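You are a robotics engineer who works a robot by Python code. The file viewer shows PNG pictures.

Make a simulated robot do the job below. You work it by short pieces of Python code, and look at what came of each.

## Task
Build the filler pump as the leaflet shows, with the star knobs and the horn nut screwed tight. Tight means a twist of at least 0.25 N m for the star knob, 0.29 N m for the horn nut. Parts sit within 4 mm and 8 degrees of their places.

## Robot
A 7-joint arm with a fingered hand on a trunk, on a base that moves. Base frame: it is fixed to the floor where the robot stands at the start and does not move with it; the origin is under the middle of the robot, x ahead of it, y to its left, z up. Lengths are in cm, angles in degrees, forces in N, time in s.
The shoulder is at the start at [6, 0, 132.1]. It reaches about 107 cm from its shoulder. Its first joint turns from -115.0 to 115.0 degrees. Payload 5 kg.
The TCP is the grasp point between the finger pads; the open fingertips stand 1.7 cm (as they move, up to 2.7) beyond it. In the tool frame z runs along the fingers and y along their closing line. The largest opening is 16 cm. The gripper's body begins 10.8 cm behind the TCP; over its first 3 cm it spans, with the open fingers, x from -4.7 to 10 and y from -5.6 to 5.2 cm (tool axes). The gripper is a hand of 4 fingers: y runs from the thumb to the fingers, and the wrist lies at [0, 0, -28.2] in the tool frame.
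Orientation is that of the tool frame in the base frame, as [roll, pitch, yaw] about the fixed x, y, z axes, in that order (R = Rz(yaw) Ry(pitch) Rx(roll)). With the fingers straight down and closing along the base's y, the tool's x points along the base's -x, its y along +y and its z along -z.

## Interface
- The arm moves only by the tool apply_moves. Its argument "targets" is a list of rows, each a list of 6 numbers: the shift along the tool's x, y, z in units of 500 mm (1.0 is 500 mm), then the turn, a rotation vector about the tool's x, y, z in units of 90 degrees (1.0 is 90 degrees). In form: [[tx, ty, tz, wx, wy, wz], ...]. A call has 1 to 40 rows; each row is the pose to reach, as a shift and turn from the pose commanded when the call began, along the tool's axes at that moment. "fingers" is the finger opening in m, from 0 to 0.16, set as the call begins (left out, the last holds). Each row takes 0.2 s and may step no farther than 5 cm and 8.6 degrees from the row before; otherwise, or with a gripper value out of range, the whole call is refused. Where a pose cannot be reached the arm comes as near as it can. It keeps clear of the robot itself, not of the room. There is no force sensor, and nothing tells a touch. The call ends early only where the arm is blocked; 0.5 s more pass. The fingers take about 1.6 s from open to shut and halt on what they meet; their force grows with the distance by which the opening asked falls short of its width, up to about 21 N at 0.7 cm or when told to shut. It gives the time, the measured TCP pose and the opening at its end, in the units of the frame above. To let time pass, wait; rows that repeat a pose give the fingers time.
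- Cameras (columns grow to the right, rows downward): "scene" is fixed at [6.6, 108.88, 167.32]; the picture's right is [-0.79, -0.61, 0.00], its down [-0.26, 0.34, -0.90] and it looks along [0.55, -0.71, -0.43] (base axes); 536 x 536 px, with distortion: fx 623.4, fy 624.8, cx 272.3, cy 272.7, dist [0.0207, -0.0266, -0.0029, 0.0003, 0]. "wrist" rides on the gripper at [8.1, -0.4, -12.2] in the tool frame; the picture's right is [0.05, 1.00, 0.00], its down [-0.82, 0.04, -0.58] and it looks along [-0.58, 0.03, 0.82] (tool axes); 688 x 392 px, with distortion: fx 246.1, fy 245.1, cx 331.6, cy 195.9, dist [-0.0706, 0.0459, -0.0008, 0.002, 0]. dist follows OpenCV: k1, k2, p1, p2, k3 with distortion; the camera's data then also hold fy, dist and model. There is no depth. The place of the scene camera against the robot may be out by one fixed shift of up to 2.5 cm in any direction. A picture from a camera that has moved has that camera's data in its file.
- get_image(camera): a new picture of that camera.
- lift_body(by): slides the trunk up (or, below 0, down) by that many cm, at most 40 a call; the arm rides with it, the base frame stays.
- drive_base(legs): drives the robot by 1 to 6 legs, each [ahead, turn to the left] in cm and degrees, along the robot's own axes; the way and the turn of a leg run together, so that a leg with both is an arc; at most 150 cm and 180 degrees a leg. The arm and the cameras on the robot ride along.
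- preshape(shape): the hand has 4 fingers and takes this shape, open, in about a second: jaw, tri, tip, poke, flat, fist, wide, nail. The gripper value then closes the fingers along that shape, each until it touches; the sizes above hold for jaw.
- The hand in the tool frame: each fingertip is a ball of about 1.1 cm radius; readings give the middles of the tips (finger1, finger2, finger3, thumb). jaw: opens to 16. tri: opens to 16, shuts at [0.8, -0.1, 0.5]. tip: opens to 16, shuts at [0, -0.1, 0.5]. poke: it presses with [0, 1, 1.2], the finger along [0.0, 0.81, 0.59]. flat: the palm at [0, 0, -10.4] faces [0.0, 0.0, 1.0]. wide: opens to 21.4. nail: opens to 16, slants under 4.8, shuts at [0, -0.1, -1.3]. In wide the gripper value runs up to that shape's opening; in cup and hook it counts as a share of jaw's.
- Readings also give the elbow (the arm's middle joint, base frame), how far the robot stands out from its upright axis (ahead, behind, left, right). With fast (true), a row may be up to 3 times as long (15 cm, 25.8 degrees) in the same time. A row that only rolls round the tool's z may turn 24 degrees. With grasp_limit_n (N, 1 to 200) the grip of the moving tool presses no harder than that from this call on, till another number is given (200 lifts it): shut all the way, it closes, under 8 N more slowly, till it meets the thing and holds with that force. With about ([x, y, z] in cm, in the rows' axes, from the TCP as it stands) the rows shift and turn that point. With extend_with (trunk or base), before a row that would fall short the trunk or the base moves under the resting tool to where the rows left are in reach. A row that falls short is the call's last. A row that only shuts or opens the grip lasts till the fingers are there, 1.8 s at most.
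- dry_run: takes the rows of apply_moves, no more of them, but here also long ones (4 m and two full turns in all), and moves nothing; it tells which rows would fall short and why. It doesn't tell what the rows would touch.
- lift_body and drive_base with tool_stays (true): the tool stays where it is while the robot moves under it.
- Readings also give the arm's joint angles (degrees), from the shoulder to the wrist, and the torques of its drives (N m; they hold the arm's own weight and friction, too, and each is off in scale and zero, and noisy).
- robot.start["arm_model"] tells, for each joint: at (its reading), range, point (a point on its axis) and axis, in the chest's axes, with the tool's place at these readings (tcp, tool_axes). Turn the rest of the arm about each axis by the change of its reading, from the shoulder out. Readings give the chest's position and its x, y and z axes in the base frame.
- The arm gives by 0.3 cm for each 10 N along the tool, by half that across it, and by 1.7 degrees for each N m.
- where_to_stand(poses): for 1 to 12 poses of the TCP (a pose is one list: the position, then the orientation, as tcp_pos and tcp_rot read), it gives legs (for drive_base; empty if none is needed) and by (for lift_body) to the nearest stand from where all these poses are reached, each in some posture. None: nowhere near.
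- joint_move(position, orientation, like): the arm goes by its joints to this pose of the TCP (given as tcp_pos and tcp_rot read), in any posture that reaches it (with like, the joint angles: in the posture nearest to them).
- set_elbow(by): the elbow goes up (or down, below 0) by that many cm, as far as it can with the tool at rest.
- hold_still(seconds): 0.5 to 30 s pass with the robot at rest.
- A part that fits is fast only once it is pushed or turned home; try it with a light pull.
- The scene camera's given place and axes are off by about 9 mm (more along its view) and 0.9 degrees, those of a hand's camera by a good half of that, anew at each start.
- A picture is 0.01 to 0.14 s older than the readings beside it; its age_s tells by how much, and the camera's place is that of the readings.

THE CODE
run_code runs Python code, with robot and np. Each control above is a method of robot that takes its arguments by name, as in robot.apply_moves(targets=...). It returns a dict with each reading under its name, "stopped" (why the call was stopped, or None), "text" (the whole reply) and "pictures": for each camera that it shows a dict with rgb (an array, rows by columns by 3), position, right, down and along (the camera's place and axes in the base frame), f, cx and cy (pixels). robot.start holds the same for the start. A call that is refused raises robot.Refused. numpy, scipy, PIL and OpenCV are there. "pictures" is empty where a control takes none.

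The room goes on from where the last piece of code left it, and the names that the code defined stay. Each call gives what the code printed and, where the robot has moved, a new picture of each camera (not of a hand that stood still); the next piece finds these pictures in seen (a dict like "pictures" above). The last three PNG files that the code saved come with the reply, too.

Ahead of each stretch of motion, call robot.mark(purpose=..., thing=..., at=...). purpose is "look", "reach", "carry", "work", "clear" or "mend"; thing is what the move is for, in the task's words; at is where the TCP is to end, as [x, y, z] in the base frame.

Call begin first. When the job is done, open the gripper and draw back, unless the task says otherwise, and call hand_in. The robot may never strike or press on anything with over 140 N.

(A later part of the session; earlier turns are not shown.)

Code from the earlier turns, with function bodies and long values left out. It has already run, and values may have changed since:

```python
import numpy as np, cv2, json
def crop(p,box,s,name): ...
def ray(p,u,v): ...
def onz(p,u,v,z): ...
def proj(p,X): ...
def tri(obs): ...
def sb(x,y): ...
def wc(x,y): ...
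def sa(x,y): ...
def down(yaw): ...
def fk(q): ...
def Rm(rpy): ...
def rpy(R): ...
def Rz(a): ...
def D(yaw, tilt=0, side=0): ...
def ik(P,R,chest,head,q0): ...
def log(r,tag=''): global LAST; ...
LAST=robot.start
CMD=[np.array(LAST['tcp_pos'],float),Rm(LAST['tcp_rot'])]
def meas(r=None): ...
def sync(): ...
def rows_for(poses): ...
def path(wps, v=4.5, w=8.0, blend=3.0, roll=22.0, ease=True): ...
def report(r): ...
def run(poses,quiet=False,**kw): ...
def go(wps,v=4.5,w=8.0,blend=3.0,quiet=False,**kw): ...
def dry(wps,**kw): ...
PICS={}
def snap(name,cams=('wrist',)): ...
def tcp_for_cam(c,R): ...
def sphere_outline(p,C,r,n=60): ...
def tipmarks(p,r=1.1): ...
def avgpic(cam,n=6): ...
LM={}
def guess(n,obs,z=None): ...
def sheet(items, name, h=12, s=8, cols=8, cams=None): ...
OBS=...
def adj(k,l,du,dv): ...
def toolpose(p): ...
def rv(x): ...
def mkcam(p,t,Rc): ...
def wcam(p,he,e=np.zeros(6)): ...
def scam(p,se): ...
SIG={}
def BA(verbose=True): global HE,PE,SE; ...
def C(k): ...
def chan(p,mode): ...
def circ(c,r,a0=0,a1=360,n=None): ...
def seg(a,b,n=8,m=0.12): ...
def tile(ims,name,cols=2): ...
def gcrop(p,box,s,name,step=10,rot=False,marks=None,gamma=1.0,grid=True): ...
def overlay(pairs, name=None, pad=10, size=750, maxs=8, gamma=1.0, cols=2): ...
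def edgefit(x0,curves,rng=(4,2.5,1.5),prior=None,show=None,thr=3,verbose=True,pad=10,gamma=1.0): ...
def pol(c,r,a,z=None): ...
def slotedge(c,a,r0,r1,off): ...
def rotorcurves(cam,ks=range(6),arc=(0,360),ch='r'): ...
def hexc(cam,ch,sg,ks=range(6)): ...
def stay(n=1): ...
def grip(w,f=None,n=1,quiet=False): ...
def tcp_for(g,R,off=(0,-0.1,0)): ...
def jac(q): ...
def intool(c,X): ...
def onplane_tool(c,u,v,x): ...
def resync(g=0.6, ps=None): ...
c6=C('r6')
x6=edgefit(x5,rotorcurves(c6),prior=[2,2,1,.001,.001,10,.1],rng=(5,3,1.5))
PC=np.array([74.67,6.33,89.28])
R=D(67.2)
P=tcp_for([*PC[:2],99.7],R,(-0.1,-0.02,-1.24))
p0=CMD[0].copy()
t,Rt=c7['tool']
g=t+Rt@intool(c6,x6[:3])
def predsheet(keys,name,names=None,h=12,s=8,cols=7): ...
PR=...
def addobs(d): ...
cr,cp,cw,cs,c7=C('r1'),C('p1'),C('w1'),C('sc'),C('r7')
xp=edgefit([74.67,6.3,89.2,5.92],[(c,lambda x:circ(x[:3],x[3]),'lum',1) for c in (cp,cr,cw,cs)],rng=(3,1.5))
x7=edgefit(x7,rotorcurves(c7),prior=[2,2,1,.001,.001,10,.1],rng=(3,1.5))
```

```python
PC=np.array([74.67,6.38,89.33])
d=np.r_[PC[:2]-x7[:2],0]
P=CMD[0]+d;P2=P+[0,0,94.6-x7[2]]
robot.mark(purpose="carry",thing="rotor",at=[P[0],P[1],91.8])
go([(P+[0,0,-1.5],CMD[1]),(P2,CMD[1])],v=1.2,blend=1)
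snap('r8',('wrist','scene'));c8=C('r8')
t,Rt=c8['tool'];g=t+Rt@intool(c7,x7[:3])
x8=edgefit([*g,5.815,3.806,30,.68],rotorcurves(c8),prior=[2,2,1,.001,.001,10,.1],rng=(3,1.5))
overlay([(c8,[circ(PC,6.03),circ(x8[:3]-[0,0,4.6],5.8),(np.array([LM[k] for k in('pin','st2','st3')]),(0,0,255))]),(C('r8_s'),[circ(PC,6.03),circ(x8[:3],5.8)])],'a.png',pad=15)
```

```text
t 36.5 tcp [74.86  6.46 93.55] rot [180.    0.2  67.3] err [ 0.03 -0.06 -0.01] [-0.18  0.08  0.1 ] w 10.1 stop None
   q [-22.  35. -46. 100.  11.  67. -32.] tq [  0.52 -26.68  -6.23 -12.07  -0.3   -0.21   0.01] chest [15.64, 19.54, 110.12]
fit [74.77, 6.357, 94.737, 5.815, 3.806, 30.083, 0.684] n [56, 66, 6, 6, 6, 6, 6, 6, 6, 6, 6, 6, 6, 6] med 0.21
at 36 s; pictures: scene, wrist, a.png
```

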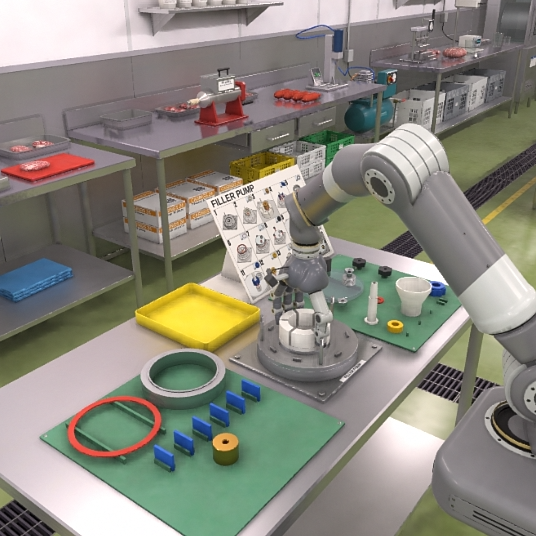

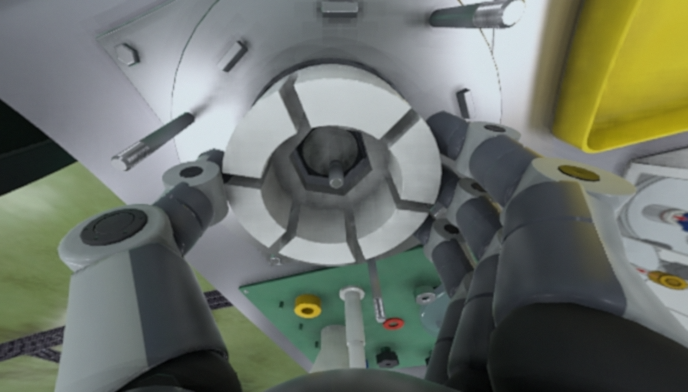

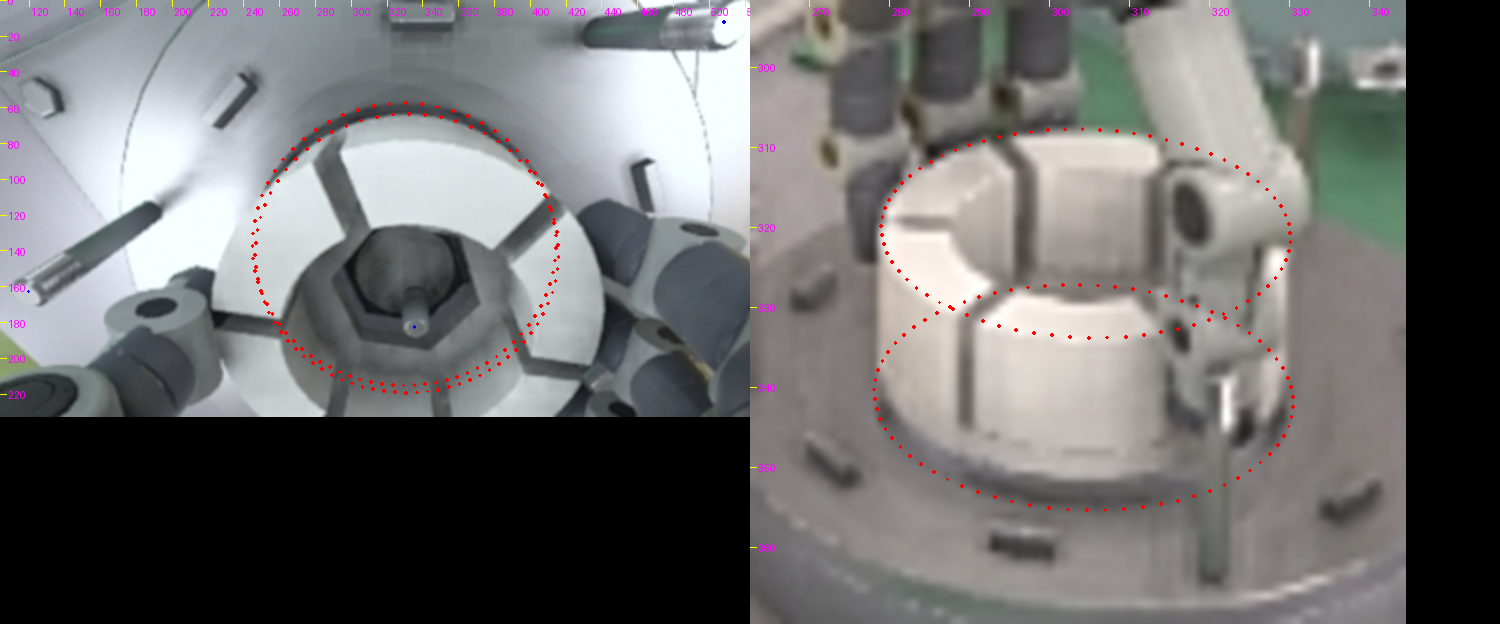

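```python
P=CMD[0]+[-0.05,0.01,-1.9]
robot.mark(purpose="carry",thing="rotor",at=P.tolist())
go([(P,CMD[1])],v=0.5,blend=0.5)
snap('r9',('wrist','scene'));c9=C('r9')
t,Rt=c9['tool'];g=t+Rt@intool(c7,x7[:3])
x9=edgefit([*g,5.815,3.806,30,.68],rotorcurves(c9),prior=[2,2,1,.001,.001,10,.1],rng=(3,1.5));print(intool(c9,x9[:3]))
overlay([(c9,[circ(PC,6.03),(np.array([LM[k] for k in('pin','st2','st3')]),(0,0,255))]),(C('r9_s'),[circ(PC,6.03),circ(x9[:3],5.8)])],'a.png',pad=15)
```

```text
t 37.5 tcp [74.81  6.41 91.82] rot [179.9   0.2  67.3] err [ 0.03 -0.12  0.16] [-0.22 -0.01  0.1 ] w 10.1 stop None
   q [-21.  36. -45. 101.  13.  65. -32.] tq [  1.66 -26.05  -6.53 -11.17  -0.74  -0.47  -0.06] chest [15.63, 19.56, 110.12]
fit [74.732, 6.338, 92.991, 5.815, 3.806, 30.03, 0.689] n [63, 64, 6, 6, 6, 6, 6, 6, 6, 6, 6, 6, 6, 6] med 0.11
[-0.13 -0.03 -1.23]
at 38 s; pictures: scene, wrist, a.png
```

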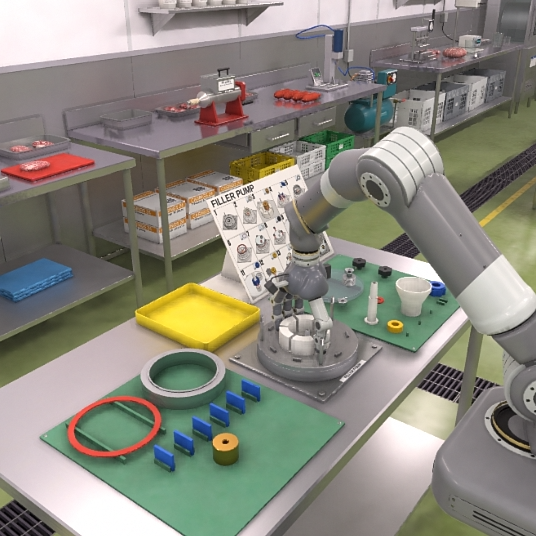

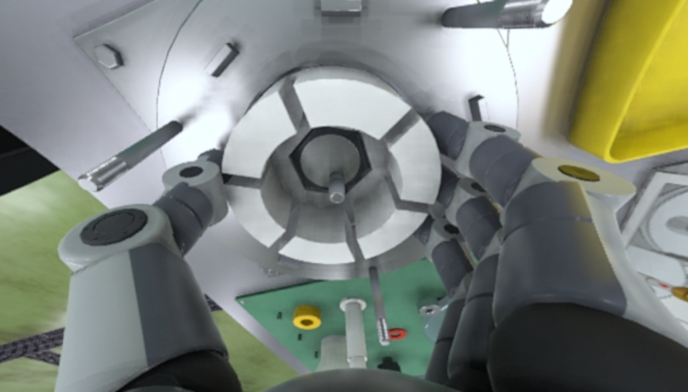

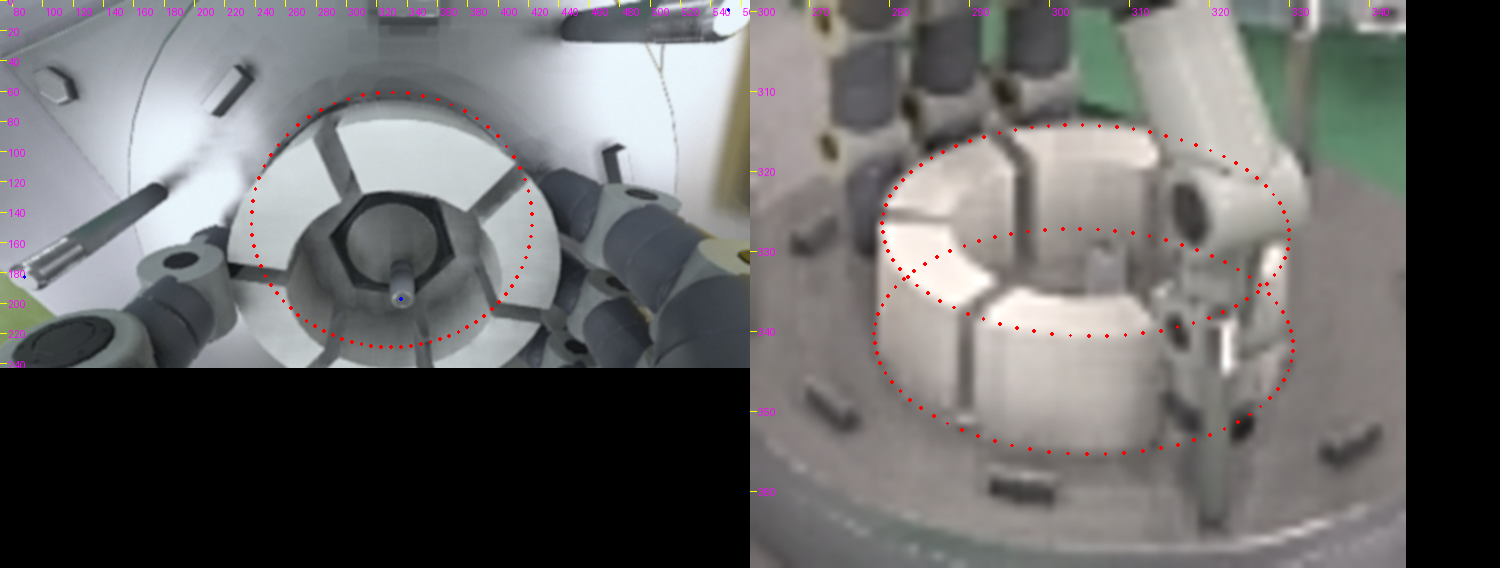

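```python
robot.mark(purpose="clear",thing="rotor",at=(CMD[0]+[0,0,8]).tolist())
grip(12.7)
p0=CMD[0].copy()
go([(p0+[0,0,8.5],CMD[1])],v=2.0,blend=2)
snap('r10',('wrist','scene'))
robot.mark(purpose="reach",thing="cam",at=[67.3,42.9,97])
go([([69,30,101],D(82)),([67.3,42.9,97.5],D(90))],v=4,blend=4)
r=log(robot.preshape(shape='tip'));print(r['text'])
snap('c1',('wrist','scene'));
```

```text
t 38.9 tcp [74.88  6.38 91.74] rot [179.9   0.2  67.3] err [ 0.1  -0.15  0.08] [-0.22 -0.01  0.1 ] w 12.72 stop None
   q [-21.  36. -45. 101.  13.  64. -32.] tq [  0.44 -25.37  -5.67 -10.82  -0.35  -0.13   0.01] chest [15.61, 19.55, 110.12]
   tips [[3.03, 7.36, 0.66], [0.02, 7.38, 0.65], [-2.98, 7.43, 0.8], [-0.05, -7.62, 0.39]]
t 40.6 tcp [ 74.7    6.49 100.2 ] rot [179.9   0.2  67.3] err [-0.08 -0.04  0.04] [-0.22 -0.01  0.1 ] w 12.75 stop None
   q [-24.  30. -49.  97.   3.  76. -31.] tq [ -0.13 -23.77  -4.88 -12.34  -0.42  -0.05   0.04] chest [15.69, 19.71, 110.16]
t 43.3 tcp [67.23 42.77 97.49] rot [-180.     0.    90.1] err [-0.07 -0.13 -0.01] [-0.   0.   0.1] w 12.75 stop None
   q [-61.  25. -41. 105.   1.  67.  -7.] tq [  0.15 -21.99  -3.8  -11.66  -0.41  -0.04   0.01] chest [15.68, 19.75, 110.14]
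time: 44.2
tcp_pos: [67.17, 42.75, 97.54]
tcp_rot: [-180.0, 0.0, 90.1]
gripper_width: 15.91
shape: tip
fingertips: [[3.0, 11.97, -1.05], [0.08, 9.17, 0.58], [-2.94, 12.26, -1.22], [0.02, -8.95, 0.5]]
joint angles: [-60.8, 24.5, -40.8, 105.5, 0.7, 66.7, -6.8]
joint torques: [0.56, -22.5, -3.52, -11.98, -0.36, -0.16, -0.01]
elbow: [33.46, 34.41, 144.05]
trunk travel left (down, up): [-71.0, 28.0]
robot x, y, heading: [15.48, 19.67, -0.5]
stands out: [65.1, 30.2, 34.5, 34.5]
chest position: [15.68, 19.73, 110.14]
chest axes: [[1.0, -0.0094, 0.0], [0.0094, 1.0, -0.0002], [0.0, 0.0002, 1.0]]
at 44 s; pictures: scene, wrist
```

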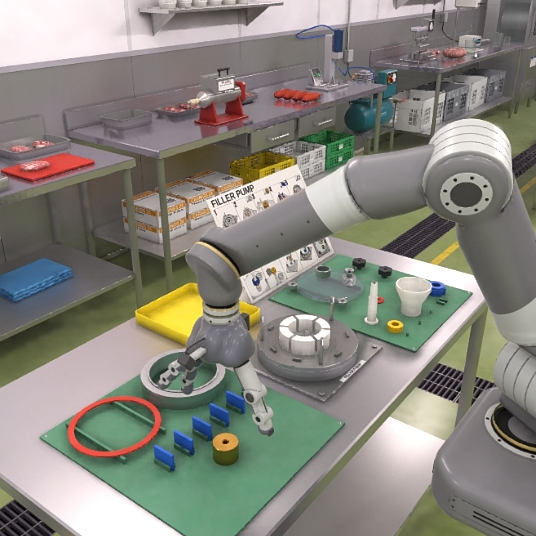

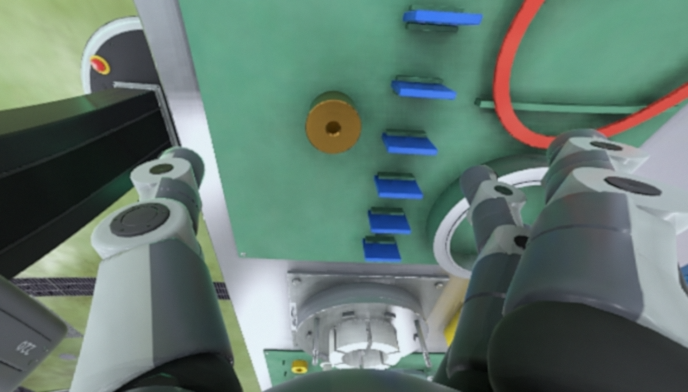

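```python
resync(0.6,PICS['c1'])
PR=predsheet(['r10','c1','r8','r9'],'b.png',{'r10':['b2','st2','st3','st1','pin','sR2','yelT','seal','lugA','hornT','b1'],'c1':['sL1','b2','b3','camT','yelT','st2','st3'],'r8':['b2','st2','st3','st1','pin','sR2','yelT','seal','b1'],'r9':['b2','st2','st3','st1','pin','sR2','yelT']},10,10)
cc=C('c1');cs=C('sc')
def cyl_side(cam,c,r,z0,z1,side,n=8):
    d=np.array(c[:2])-cam['position'][:2];L=np.linalg.norm(d);a=np.degrees(np.arctan2(d[1],d[0]))+180+side*np.degrees(np.arccos(min(1,r/L)))
    return seg(pol([*c[:2],z0],r,a),pol([*c[:2],z1],r,a),n)
xc=edgefit([67.32,42.93,89.1,2.2,.5],[(cc,lambda x:circ(x[:3],x[3]),'r',-1),(cs,lambda x:circ(x[:3],x[3]),'r',-1),(C('w1'),lambda x:circ(x[:3],x[3]),'r',-1),(cc,lambda x:circ(x[:3],x[4],n=20),'r',1)],rng=(4,2,1.5),show='a.png')
c10=C('r10')
x10=edgefit([*PC[:2],92.97,5.815,3.806,30,.68],rotorcurves(c10)+rotorcurves(C('c1_s')),prior=[2,2,1,.1,.1,10,.1],rng=(3,1.5))
```

```text
fit [67.382, 42.973, 89.143, 2.348, 0.572] n [72, 72, 72, 20] med 0.31
fit [74.656, 6.399, 93.008, 5.795, 3.79, 29.993, 0.667] n [61, 66, 6, 6, 6, 6, 6, 6, 6, 6, 6, 6, 6, 6] med 0.13
at 44 s; pictures: b.png, a.png
```

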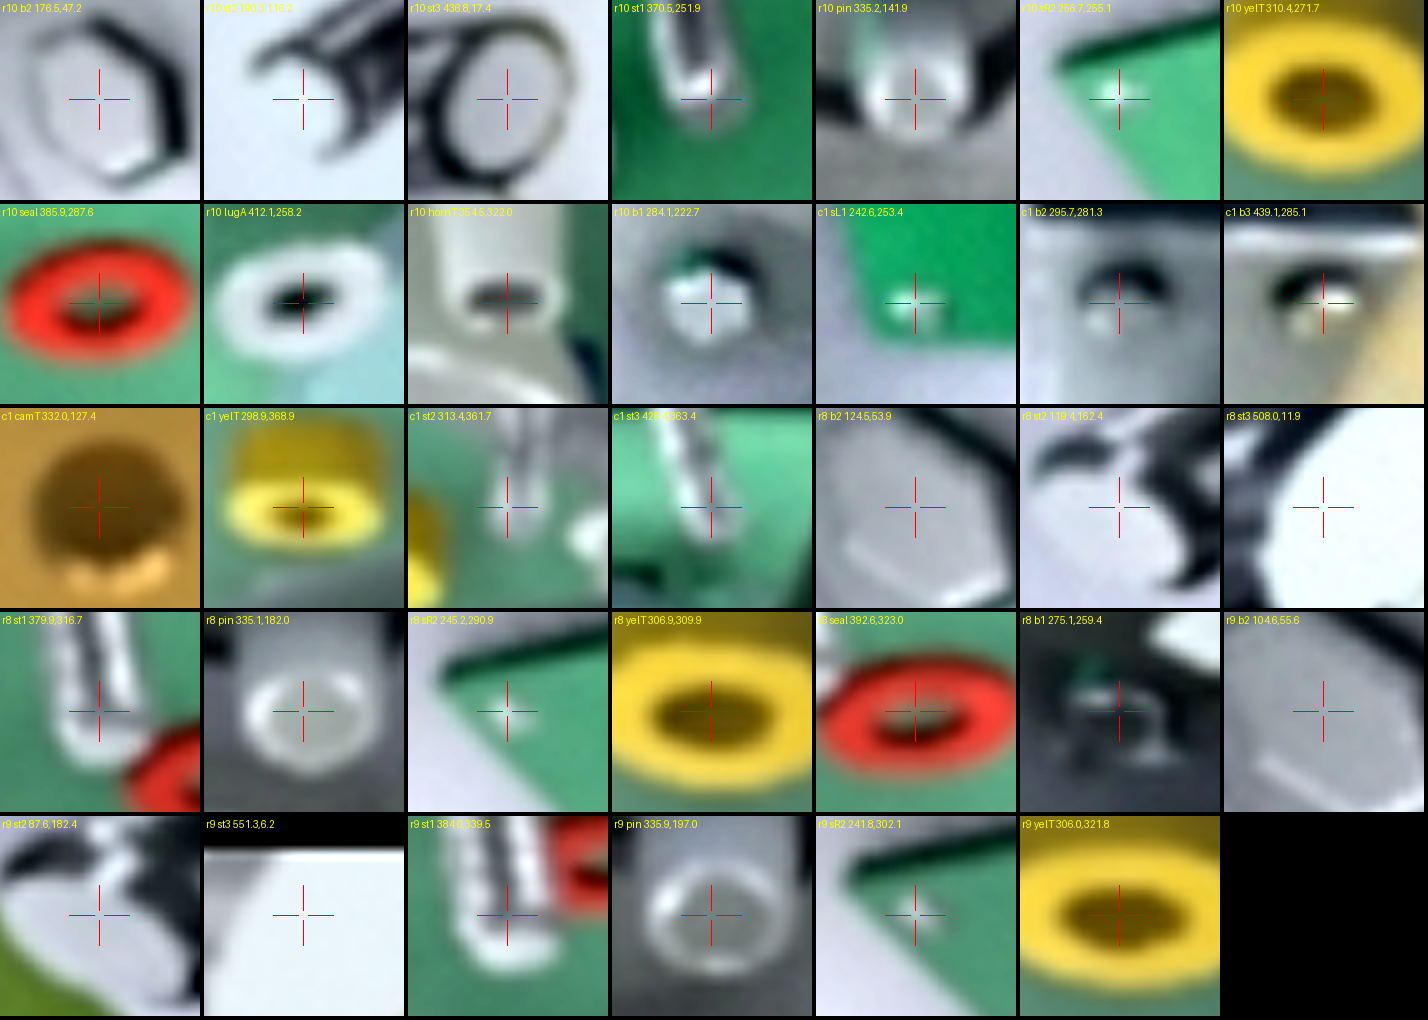

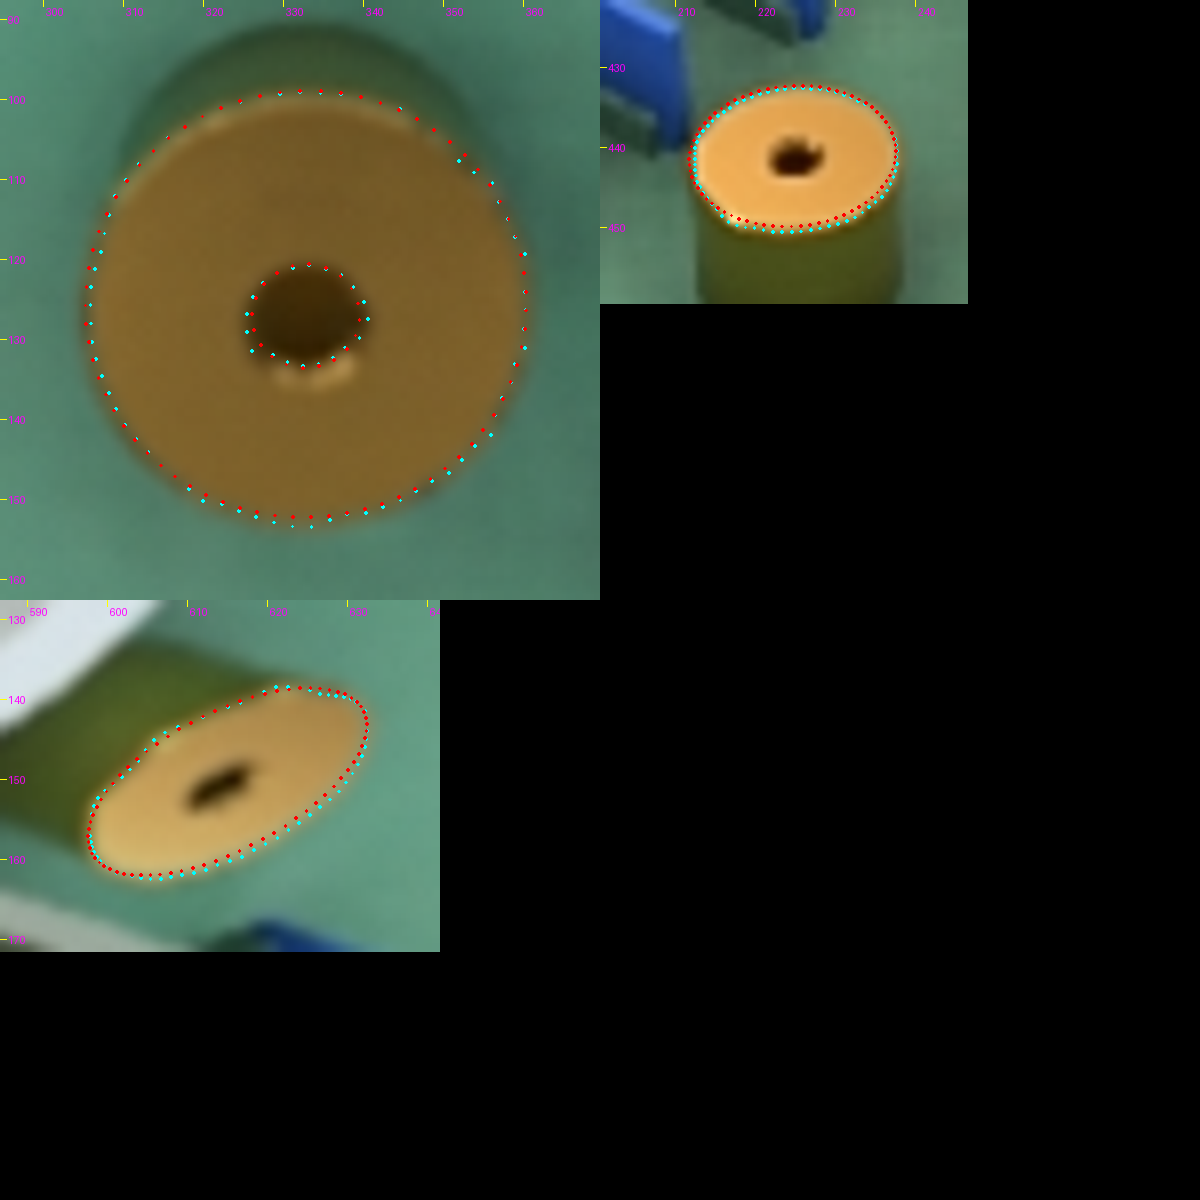

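```python
addobs({('r10','b2'):(-.5,.3),('r10','st2'):(-.4,1.),('r10','st3'):(-.1,.2),('r10','st1'):(-.2,.6),('r10','pin'):(.1,.1),('r10','sR2'):(0,-.2),('r10','yelT'):(0,.1),('r10','seal'):(.1,0),('r10','lugA'):(-.1,.1),('r10','hornT'):(-.3,-.3),('r10','b1'):(-.3,.2),
('c1','sL1'):(0,.5),('c1','b2'):(.4,.9),('c1','b3'):(-.2,1.),('c1','camT'):(.8,.5),('c1','yelT'):(0,.9),('c1','st2'):(1.,1.8),('c1','st3'):(.2,1.8),
('r8','b2'):(-.2,.7),('r8','st2'):(-1.2,1.8),('r8','st1'):(.4,2.8),('r8','pin'):(.6,.9),('r8','sR2'):(.2,.4),('r8','yelT'):(.3,.7),('r8','seal'):(.4,.5),
('r9','st2'):(-.8,2.4),('r9','st1'):(.3,3.),('r9','pin'):(.7,.8),('r9','sR2'):(.1,0),('r9','yelT'):(.4,.3)})
for k in ('w1','w0','r1','sc'):
    for l in ('st1','st2','st3'): SIG[(k,l)]=1.2
SIG[('r10','st1')]=1.2
BA(False);print({k:LM[k] for k in ('pin','st1','st2','st3','camT','sL1')})
R=D(180);P=tcp_for([67.37,42.95,92.2],R)
robot.mark(purpose="reach",thing="cam",at=[P[0],P[1],89.0])
go([(P+[0,0,1.5],D(165)),(P,R)],v=3,w=8.3,blend=2,fingers=0.068)
snap('c2');c2=C('c2')
xc2=edgefit([67.37,42.95,89.05,2.35,.57],[(c2,lambda x:circ(x[:3],x[3]),'rb',-1),(c2,lambda x:circ(x[:3],x[4],n=20),'r',1)],prior=[1,1,.001,1,1],rng=(4,2,1.5),show='a.png',pad=60)
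print(intool(c2,xc2[:3]),LAST['fingertips'])
```

```text
HE [-0.64 -0.12  0.05 -0.38 -0.06 -0.37] +- [0.04 0.05 0.17 0.07 0.07 0.07]
SE [ 1.04 -0.11 -0.58  0.33  0.41 -0.89] +- [0.33 0.24 0.44 0.13 0.13 0.11]
rms 0.32355237057917785 [(('r1', 'st2'), [0.4, 1.7]), (('w1', 'st2'), [1.5, 0.9]), (('w1', 'st1'), [-0.2, 1.6]), (('w1', 'st3'), [0.7, 1.7])]
{'pin': array([74.65,  5.14, 91.76]), 'st1': array([74.64, -5.32, 95.98]), 'st2': array([66.55, 11.95, 95.97]), 'st3': array([82.74, 11.95, 95.97]), 'camT': array([67.35, 42.91, 89.12]), 'sL1': array([55.51, 22.15, 85.55])}
t 47.0 tcp [67.36 43.04 92.15] rot [-179.5   -0.1 -179.9] err [-0.01 -0.01 -0.05] [-0.5  0.1  0.1] w 6.72 stop None
   q [-43.  26. -18. 107.  -6.  57. -86.] tq [  0.5  -25.4   -1.53 -11.53  -0.32  -0.09   0.01] chest [15.57, 19.54, 110.19]
fit [67.316, 42.828, 89.05, 2.398, 0.635] n [72, 12] med 0.16
[ 0.01 -0.17  3.07] [[3.01, 12.4, -1.44], [0.01, 4.4, 0.56], [-3.02, 12.22, -1.3], [0.02, -4.52, 0.33]]
at 47 s; pictures: scene, wrist, a.png
```

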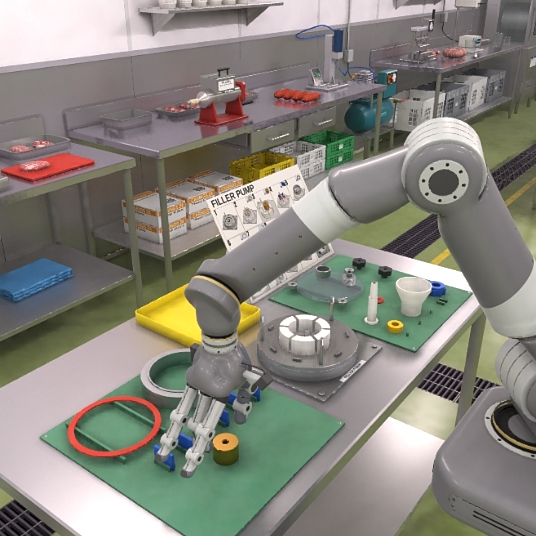

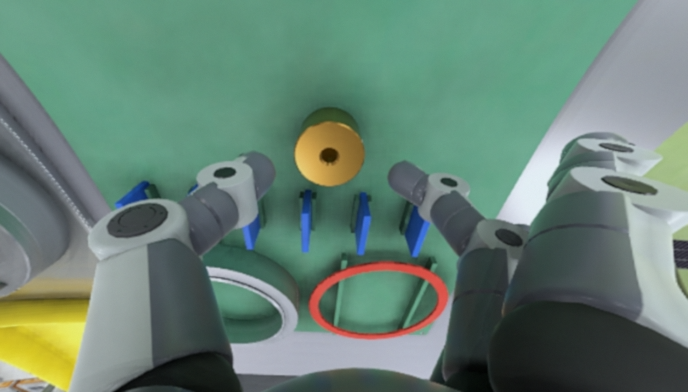

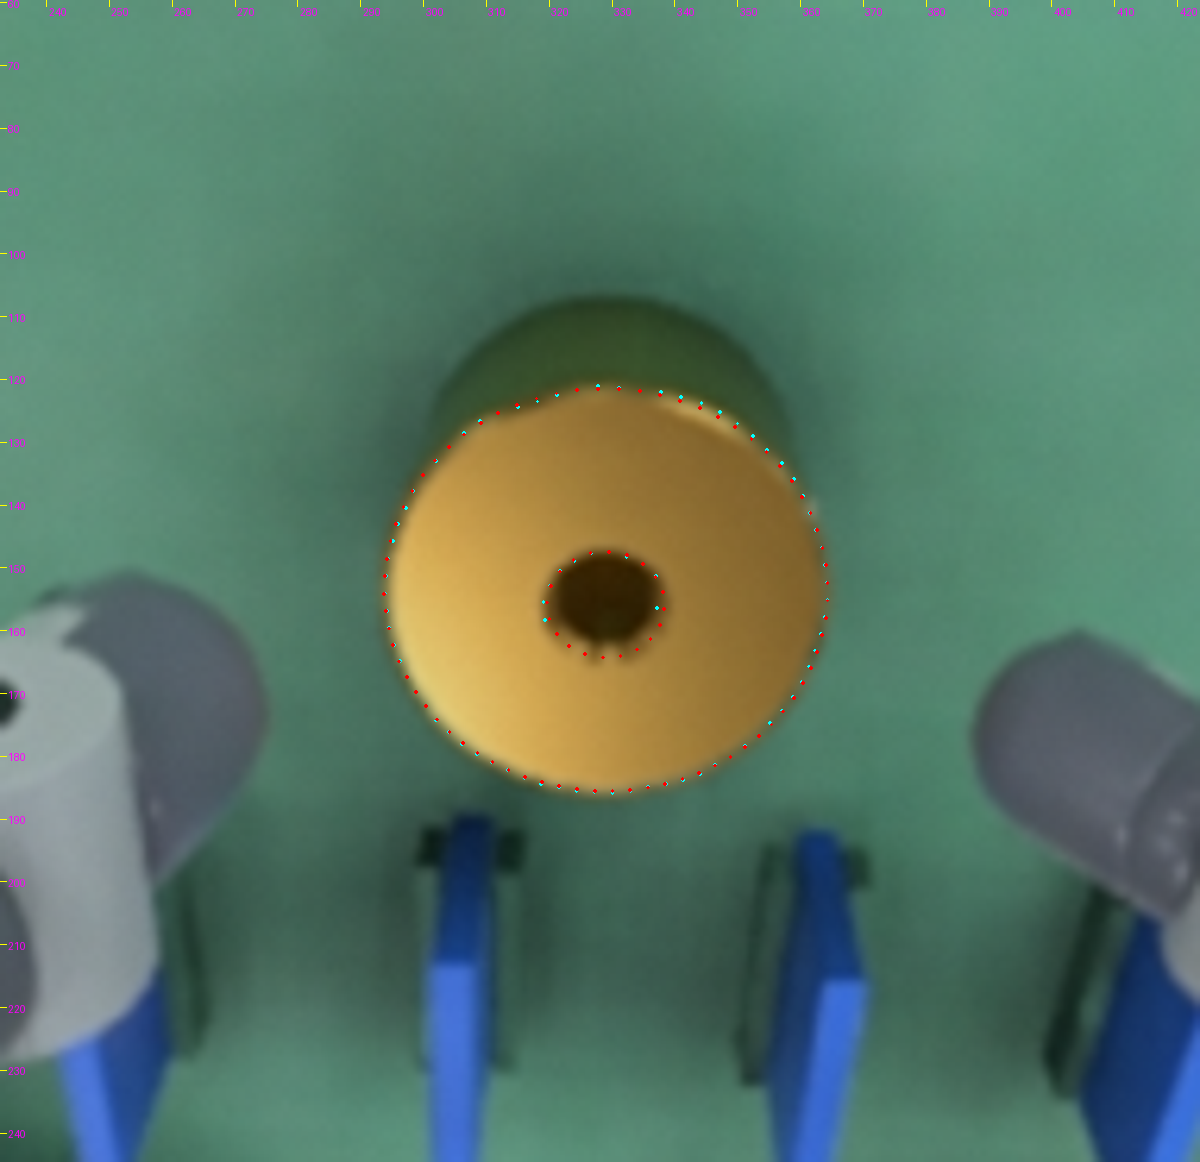

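```python
P=CMD[0]+[0,-0.08,-3.2]
robot.mark(purpose="reach",thing="cam",at=P.tolist())
go([(P,CMD[1])],v=1.2,blend=1)
grip(3.4,21)
snap('c3');c3=C('c3')
camc=lambda c:[(c,lambda x:circ(x[:3],x[3]),'rb',-1)]
xc3=edgefit([67.32,42.85,89.05,2.4],camc(c3),prior=[1,1,1,.001],rng=(5,2,1.5),show='a.png',pad=50)
print(intool(c3,xc3[:3]))
```

```text
t 48.2 tcp [67.51 42.92 89.05] rot [-179.4   -0.1  179.9] err [ 0.14 -0.05  0.05] [-0.6  0.1 -0.1] w 6.72 stop None
   q [-42.  29. -17. 108.  -3.  52. -85.] tq [  0.65 -25.32  -1.25 -11.17  -0.19  -0.14  -0.05] chest [15.55, 19.53, 110.19]
t 50.2 tcp [67.51 42.97 89.06] rot [-179.5   -0.1  179.9] err [0.14 0.   0.06] [-0.5  0.1 -0.1] w 4.33 stop None
   q [-42.  28. -17. 108.  -3.  52. -85.] tq [  0.   -27.21  -1.9  -12.57  -0.35  -0.02   0.03] chest [15.58, 19.55, 110.19]
   tips [[3.0, 9.78, 0.28], [0.03, 2.99, 0.67], [-3.0, 9.74, 0.28], [0.0, -3.36, 0.32]]
fit [67.385, 42.91, 89.119, 2.4] n [68] med 0.27
[ 0.09 -0.07 -0.09]
at 50 s; pictures: scene, wrist, a.png
```

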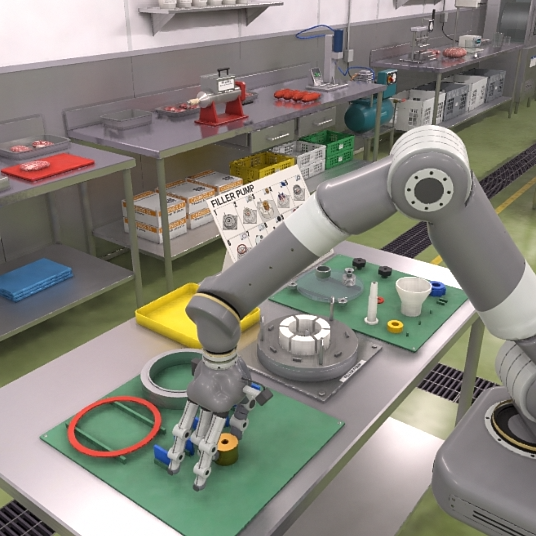

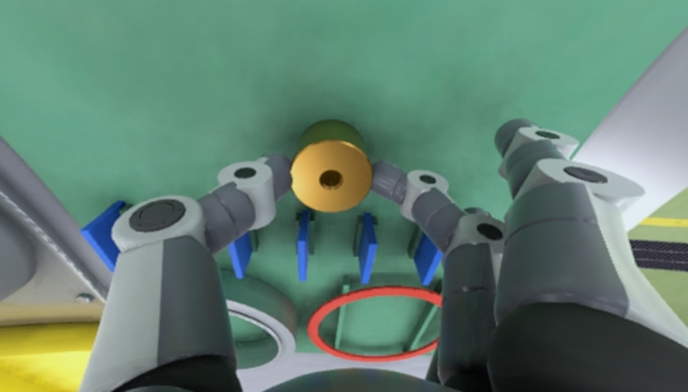

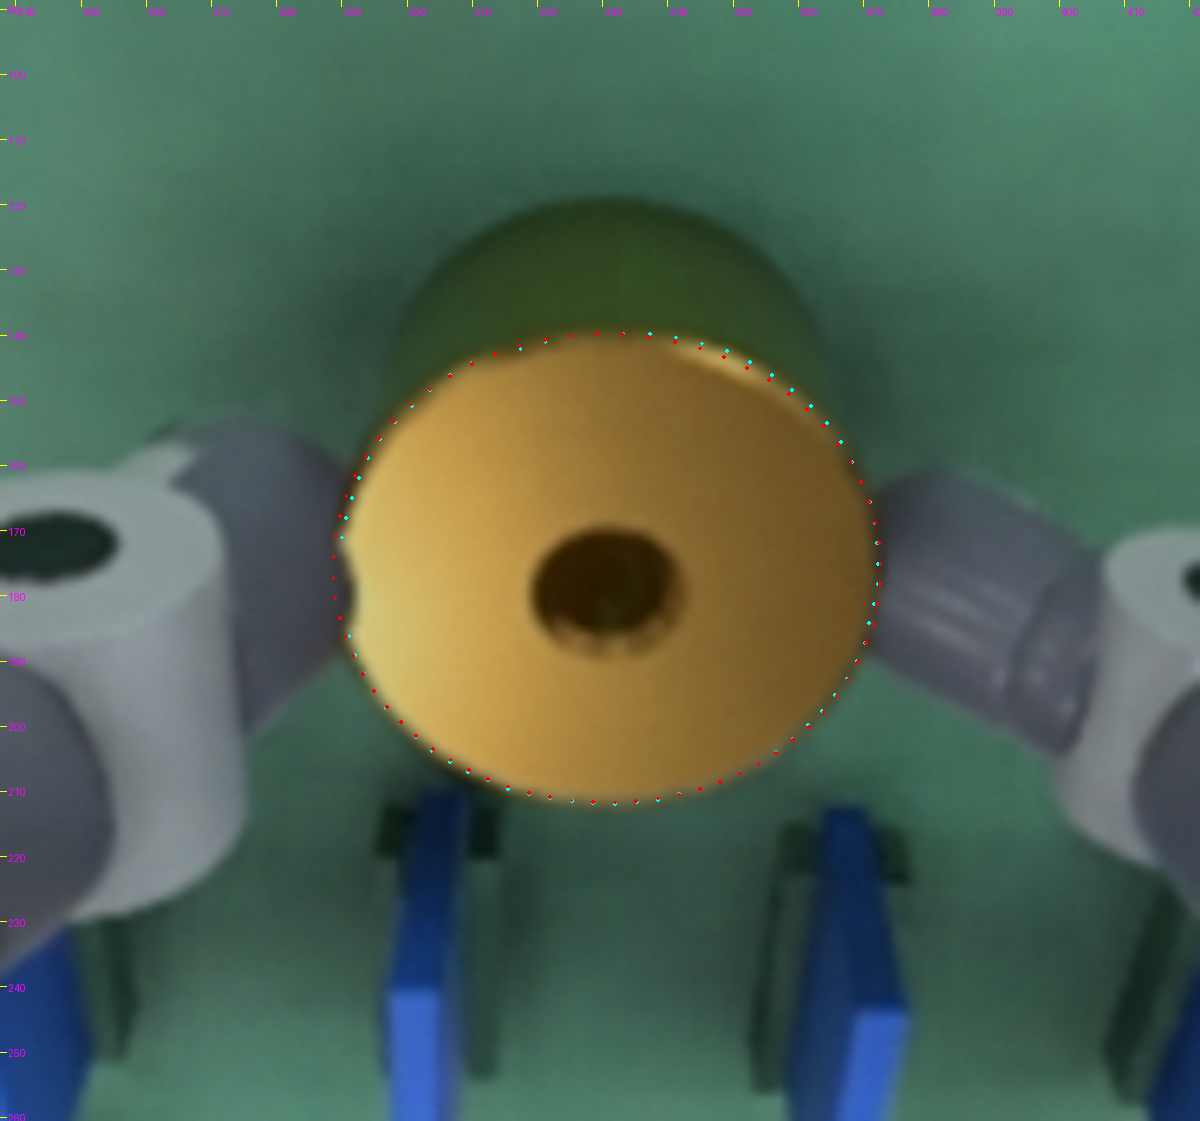

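```python
robot.mark(purpose="carry",thing="cam",at=[74.65,5.2,94.7])
p0=CMD[0].copy()
go([(p0+[0,0,6],CMD[1])],v=1.5,blend=1.5)
snap('c4',('wrist','scene'));c4=C('c4')
t,Rt=c4['tool'];g=t+Rt@intool(c3,xc3[:3])
xc4=edgefit([*g,2.4],camc(c4),prior=[1,1,1,.001],rng=(5,2,1.5))
print(intool(c4,xc4[:3]),LAST['fingertips'])
gcrop(C('c4_s'),(150,360,290,480),7,'a.png',10,marks=[proj(C('sc'),circ(xc4[:3],2.4)),proj(C('sc'),circ(xc4[:3]-[0,0,3.6],2.4))])
```

```text
t 52.4 tcp [67.43 43.07 95.16] rot [-179.5    0.   179.9] err [0.06 0.1  0.16] [-0.5  0.  -0.1] w 4.29 stop None
   q [-43.  23. -19. 106.  -8.  61. -86.] tq [  0.78 -26.34  -1.63 -13.92  -0.31  -0.01  -0.02] chest [15.68, 19.64, 110.16]
fit [67.313, 42.977, 95.168, 2.4] n [68] med 0.21
[ 0.11 -0.05 -0.1 ] [[2.97, 9.45, 0.41], [-0.04, 3.15, 0.6], [-3.03, 9.56, 0.37], [0.0, -3.36, 0.32]]
at 52 s; pictures: scene, wrist, a.png
```

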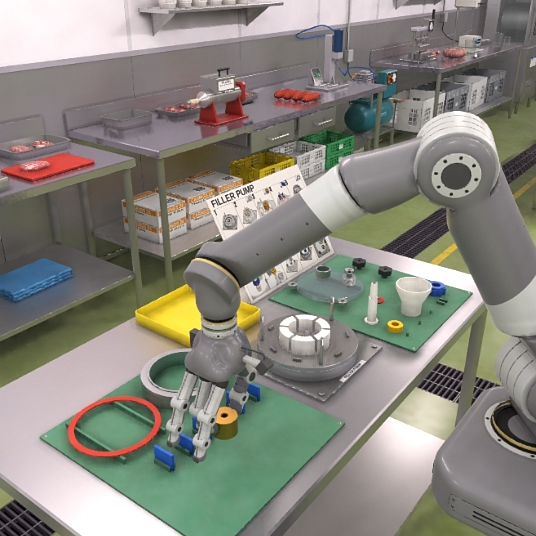

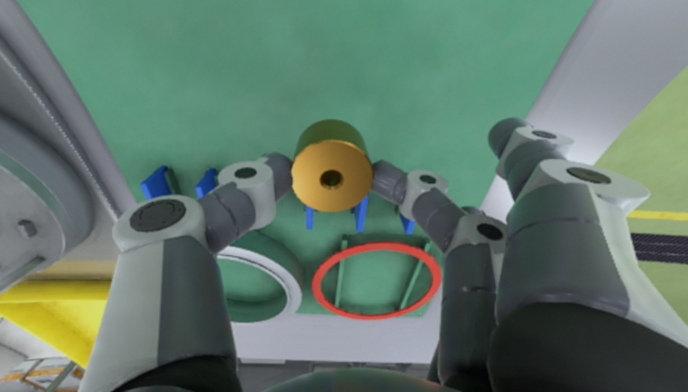

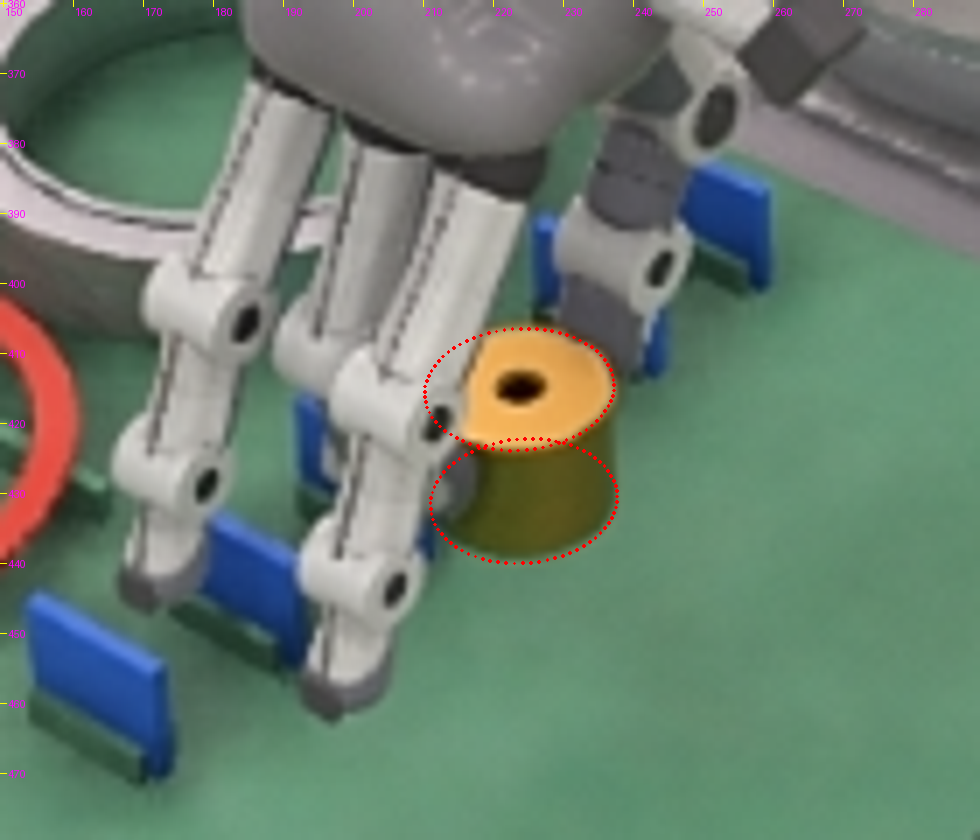

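```python
resync(0.4,PICS['c4'])
PIN=np.array([74.65,5.16]);RC=np.array([74.66,6.38,93.0])
R=D(180);gt=np.array([0.1,-0.06,-0.1]);P=tcp_for([*PIN,97.3],R,gt)
p0=CMD[0].copy()
go([([69,36,101.5],R),([P[0],P[1],101.5],R),(P,R)],v=3.2,blend=5)
snap('c5',('wrist','scene'));c5=C('c5')
t,Rt=c5['tool']
xc5=edgefit([*(t+Rt@gt),2.4],camc(c5),prior=[1,1,1,.001],rng=(3,1.5));print(intool(c5,xc5[:3]))
def handmask(c,extra=None):
    # rough mask of the fingers from the tips
    m=np.zeros((392,688),np.uint8);t,R=c['tool']
    for i,x in enumerate(c['tips']):
        x=np.array(x);sg=-1 if i==3 else 1;a=abs(x[1])
        j2=np.array([x[0],sg*max(7.2 if i==3 else 4.7,min(a*.55+3.3,9.5)),-5.6]);j1=x+(j2-x)*.36+[0,sg*.4,0];j0=np.array([x[0],sg*3.8,-10.5])
        for A,B,r in ((x,j1,1.35),(j1,j2,1.75),(j2,j0,2.1)):
            for s in np.linspace(0,1,6):
                o=sphere_outline(c,t+R@(A+(B-A)*s),r,24)
                if np.abs(o).max()<3000: cv2.fillPoly(m,[o.round().astype(np.int32)],1)
    m[366:,230:450]=1
    for X in (extra or []): cv2.fillConvexPoly(m,cv2.convexHull(proj(c,X).round().astype(np.int32)),1)
    c['mask']=m>0;return c
handmask(c5,[np.r_[circ(xc5[:3],2.55),circ(xc5[:3]-[0,0,3.6],2.55)]])
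x5=edgefit([*RC,5.80,3.79,30,.67],rotorcurves(c5),prior=[2,2,1,.001,.001,10,.1],rng=(3,1.5),show='a.png',pad=20)
print('cam minus pin',xc5[:3]-(np.r_[PIN,93.0]+x5[:3]-RC))
```

```text
t 56.0 tcp [74.87  5.36 97.15] rot [180.   -0.2 180. ] err [ 0.12  0.14 -0.05] [0.  0.2 0. ] w 4.31 stop None
   q [  -7.   28.  -28.   98.   -4.   68. -135.] tq [ -0.04 -28.78  -3.22 -13.79  -0.33  -0.08   0.03] chest [15.67, 19.57, 110.12]
fit [74.76, 5.2, 97.163, 2.4] n [69] med 0.13
[ 0.08 -0.05 -0.04]
fit [74.666, 6.435, 93.137, 5.8, 3.791, 29.984, 0.676] n [38, 35, 0, 4, 6, 6, 6, 6, 6, 6, 6, 5, 0, 0] med 0.14
cam minus pin [ 0.1  -0.02  4.03]
at 56 s; pictures: scene, wrist, a.png
```

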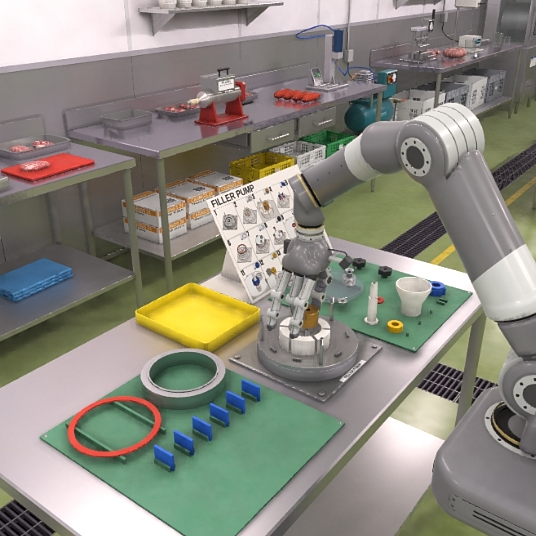

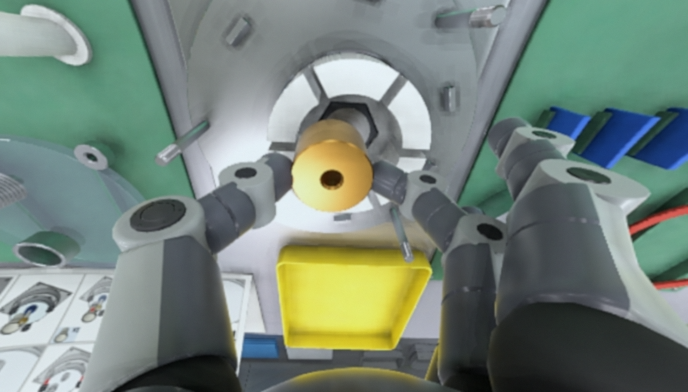

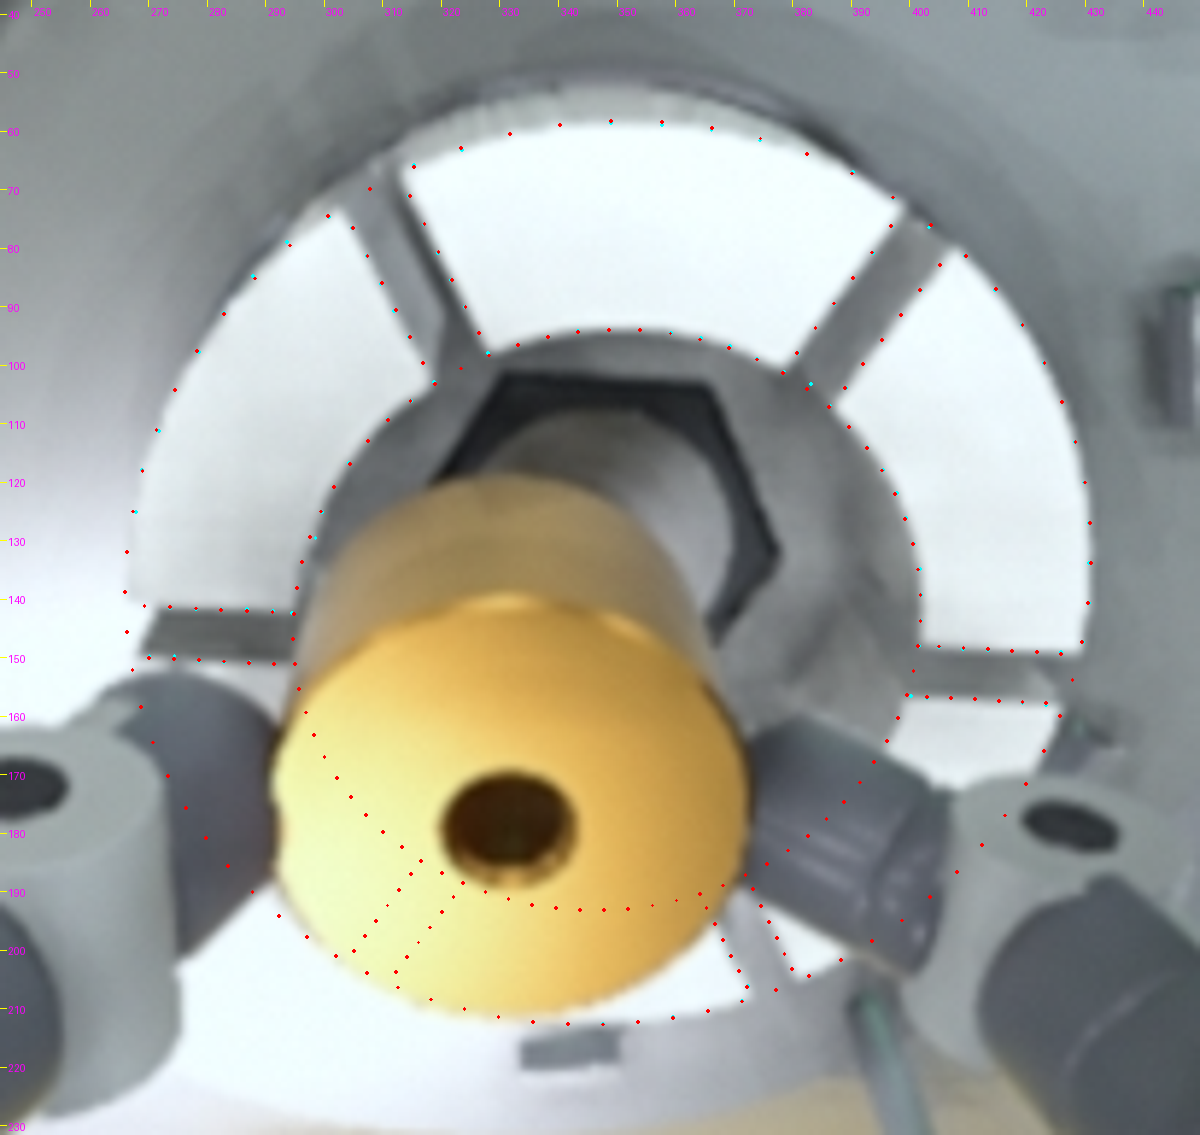

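```python
xb_=edgefit([*xc5[:2],xc5[2]-3.5,2.38],[(dict(c5,mask=np.zeros((392,688),bool)),lambda x:circ(x[:3],x[3],115,245),'rb',-1)],prior=[1,1,.001,.001],rng=(3,1.5))
P=CMD[0]+[-0.1,0.02,-2.45]
robot.mark(purpose="carry",thing="cam",at=P.tolist())
go([(P+[0,0,1.6],CMD[1]),(P,CMD[1])],v=0.6,blend=.6)
snap('c6');c6=C('c6')
t,Rt=c6['tool']
xc6=edgefit([*(t+Rt@gt),2.4],camc(c6),prior=[1,1,1,.001],rng=(3,1.5));print(intool(c6,xc6[:3]),LAST['fingertips'])
handmask(c6,[np.r_[circ(xc6[:3],2.55),circ(xc6[:3]-[0,0,3.6],2.55)]])
x6=edgefit([*RC,5.80,3.79,30,.67],rotorcurves(c6),prior=[2,2,1,.001,.001,10,.1],rng=(3,1.5),show='a.png',pad=20)
print('cam minus pin',xc6[:3]-(np.r_[PIN,93.0]+x6[:3]-RC))
```

```text
fit [74.756, 5.193, 93.663, 2.38] n [26] med 0.1
t 57.4 tcp [74.71  5.26 94.85] rot [ 180.    0. -180.] err [0.06 0.02 0.1 ] [ 0. -0.  0.] w 4.3 stop None
   q [  -8.   29.  -29.   99.   -1.   65. -135.] tq [  0.77 -25.83  -3.64 -11.41  -0.53  -0.08   0.  ] chest [15.62, 19.6, 110.11]
fit [74.543, 5.224, 94.891, 2.4] n [69] med 0.16
[ 0.09 -0.02 -0.08] [[2.97, 9.45, 0.41], [-0.04, 3.15, 0.6], [-3.03, 9.56, 0.37], [0.0, -3.29, 0.3]]
fit [74.586, 6.419, 93.018, 5.8, 3.791, 30.01, 0.683] n [38, 38, 6, 6, 6, 0, 6, 6, 6, 6, 0, 0, 4, 0] med 0.11
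cam minus pin [-0.03  0.02  1.87]
at 57 s; pictures: scene, wrist, a.png
```

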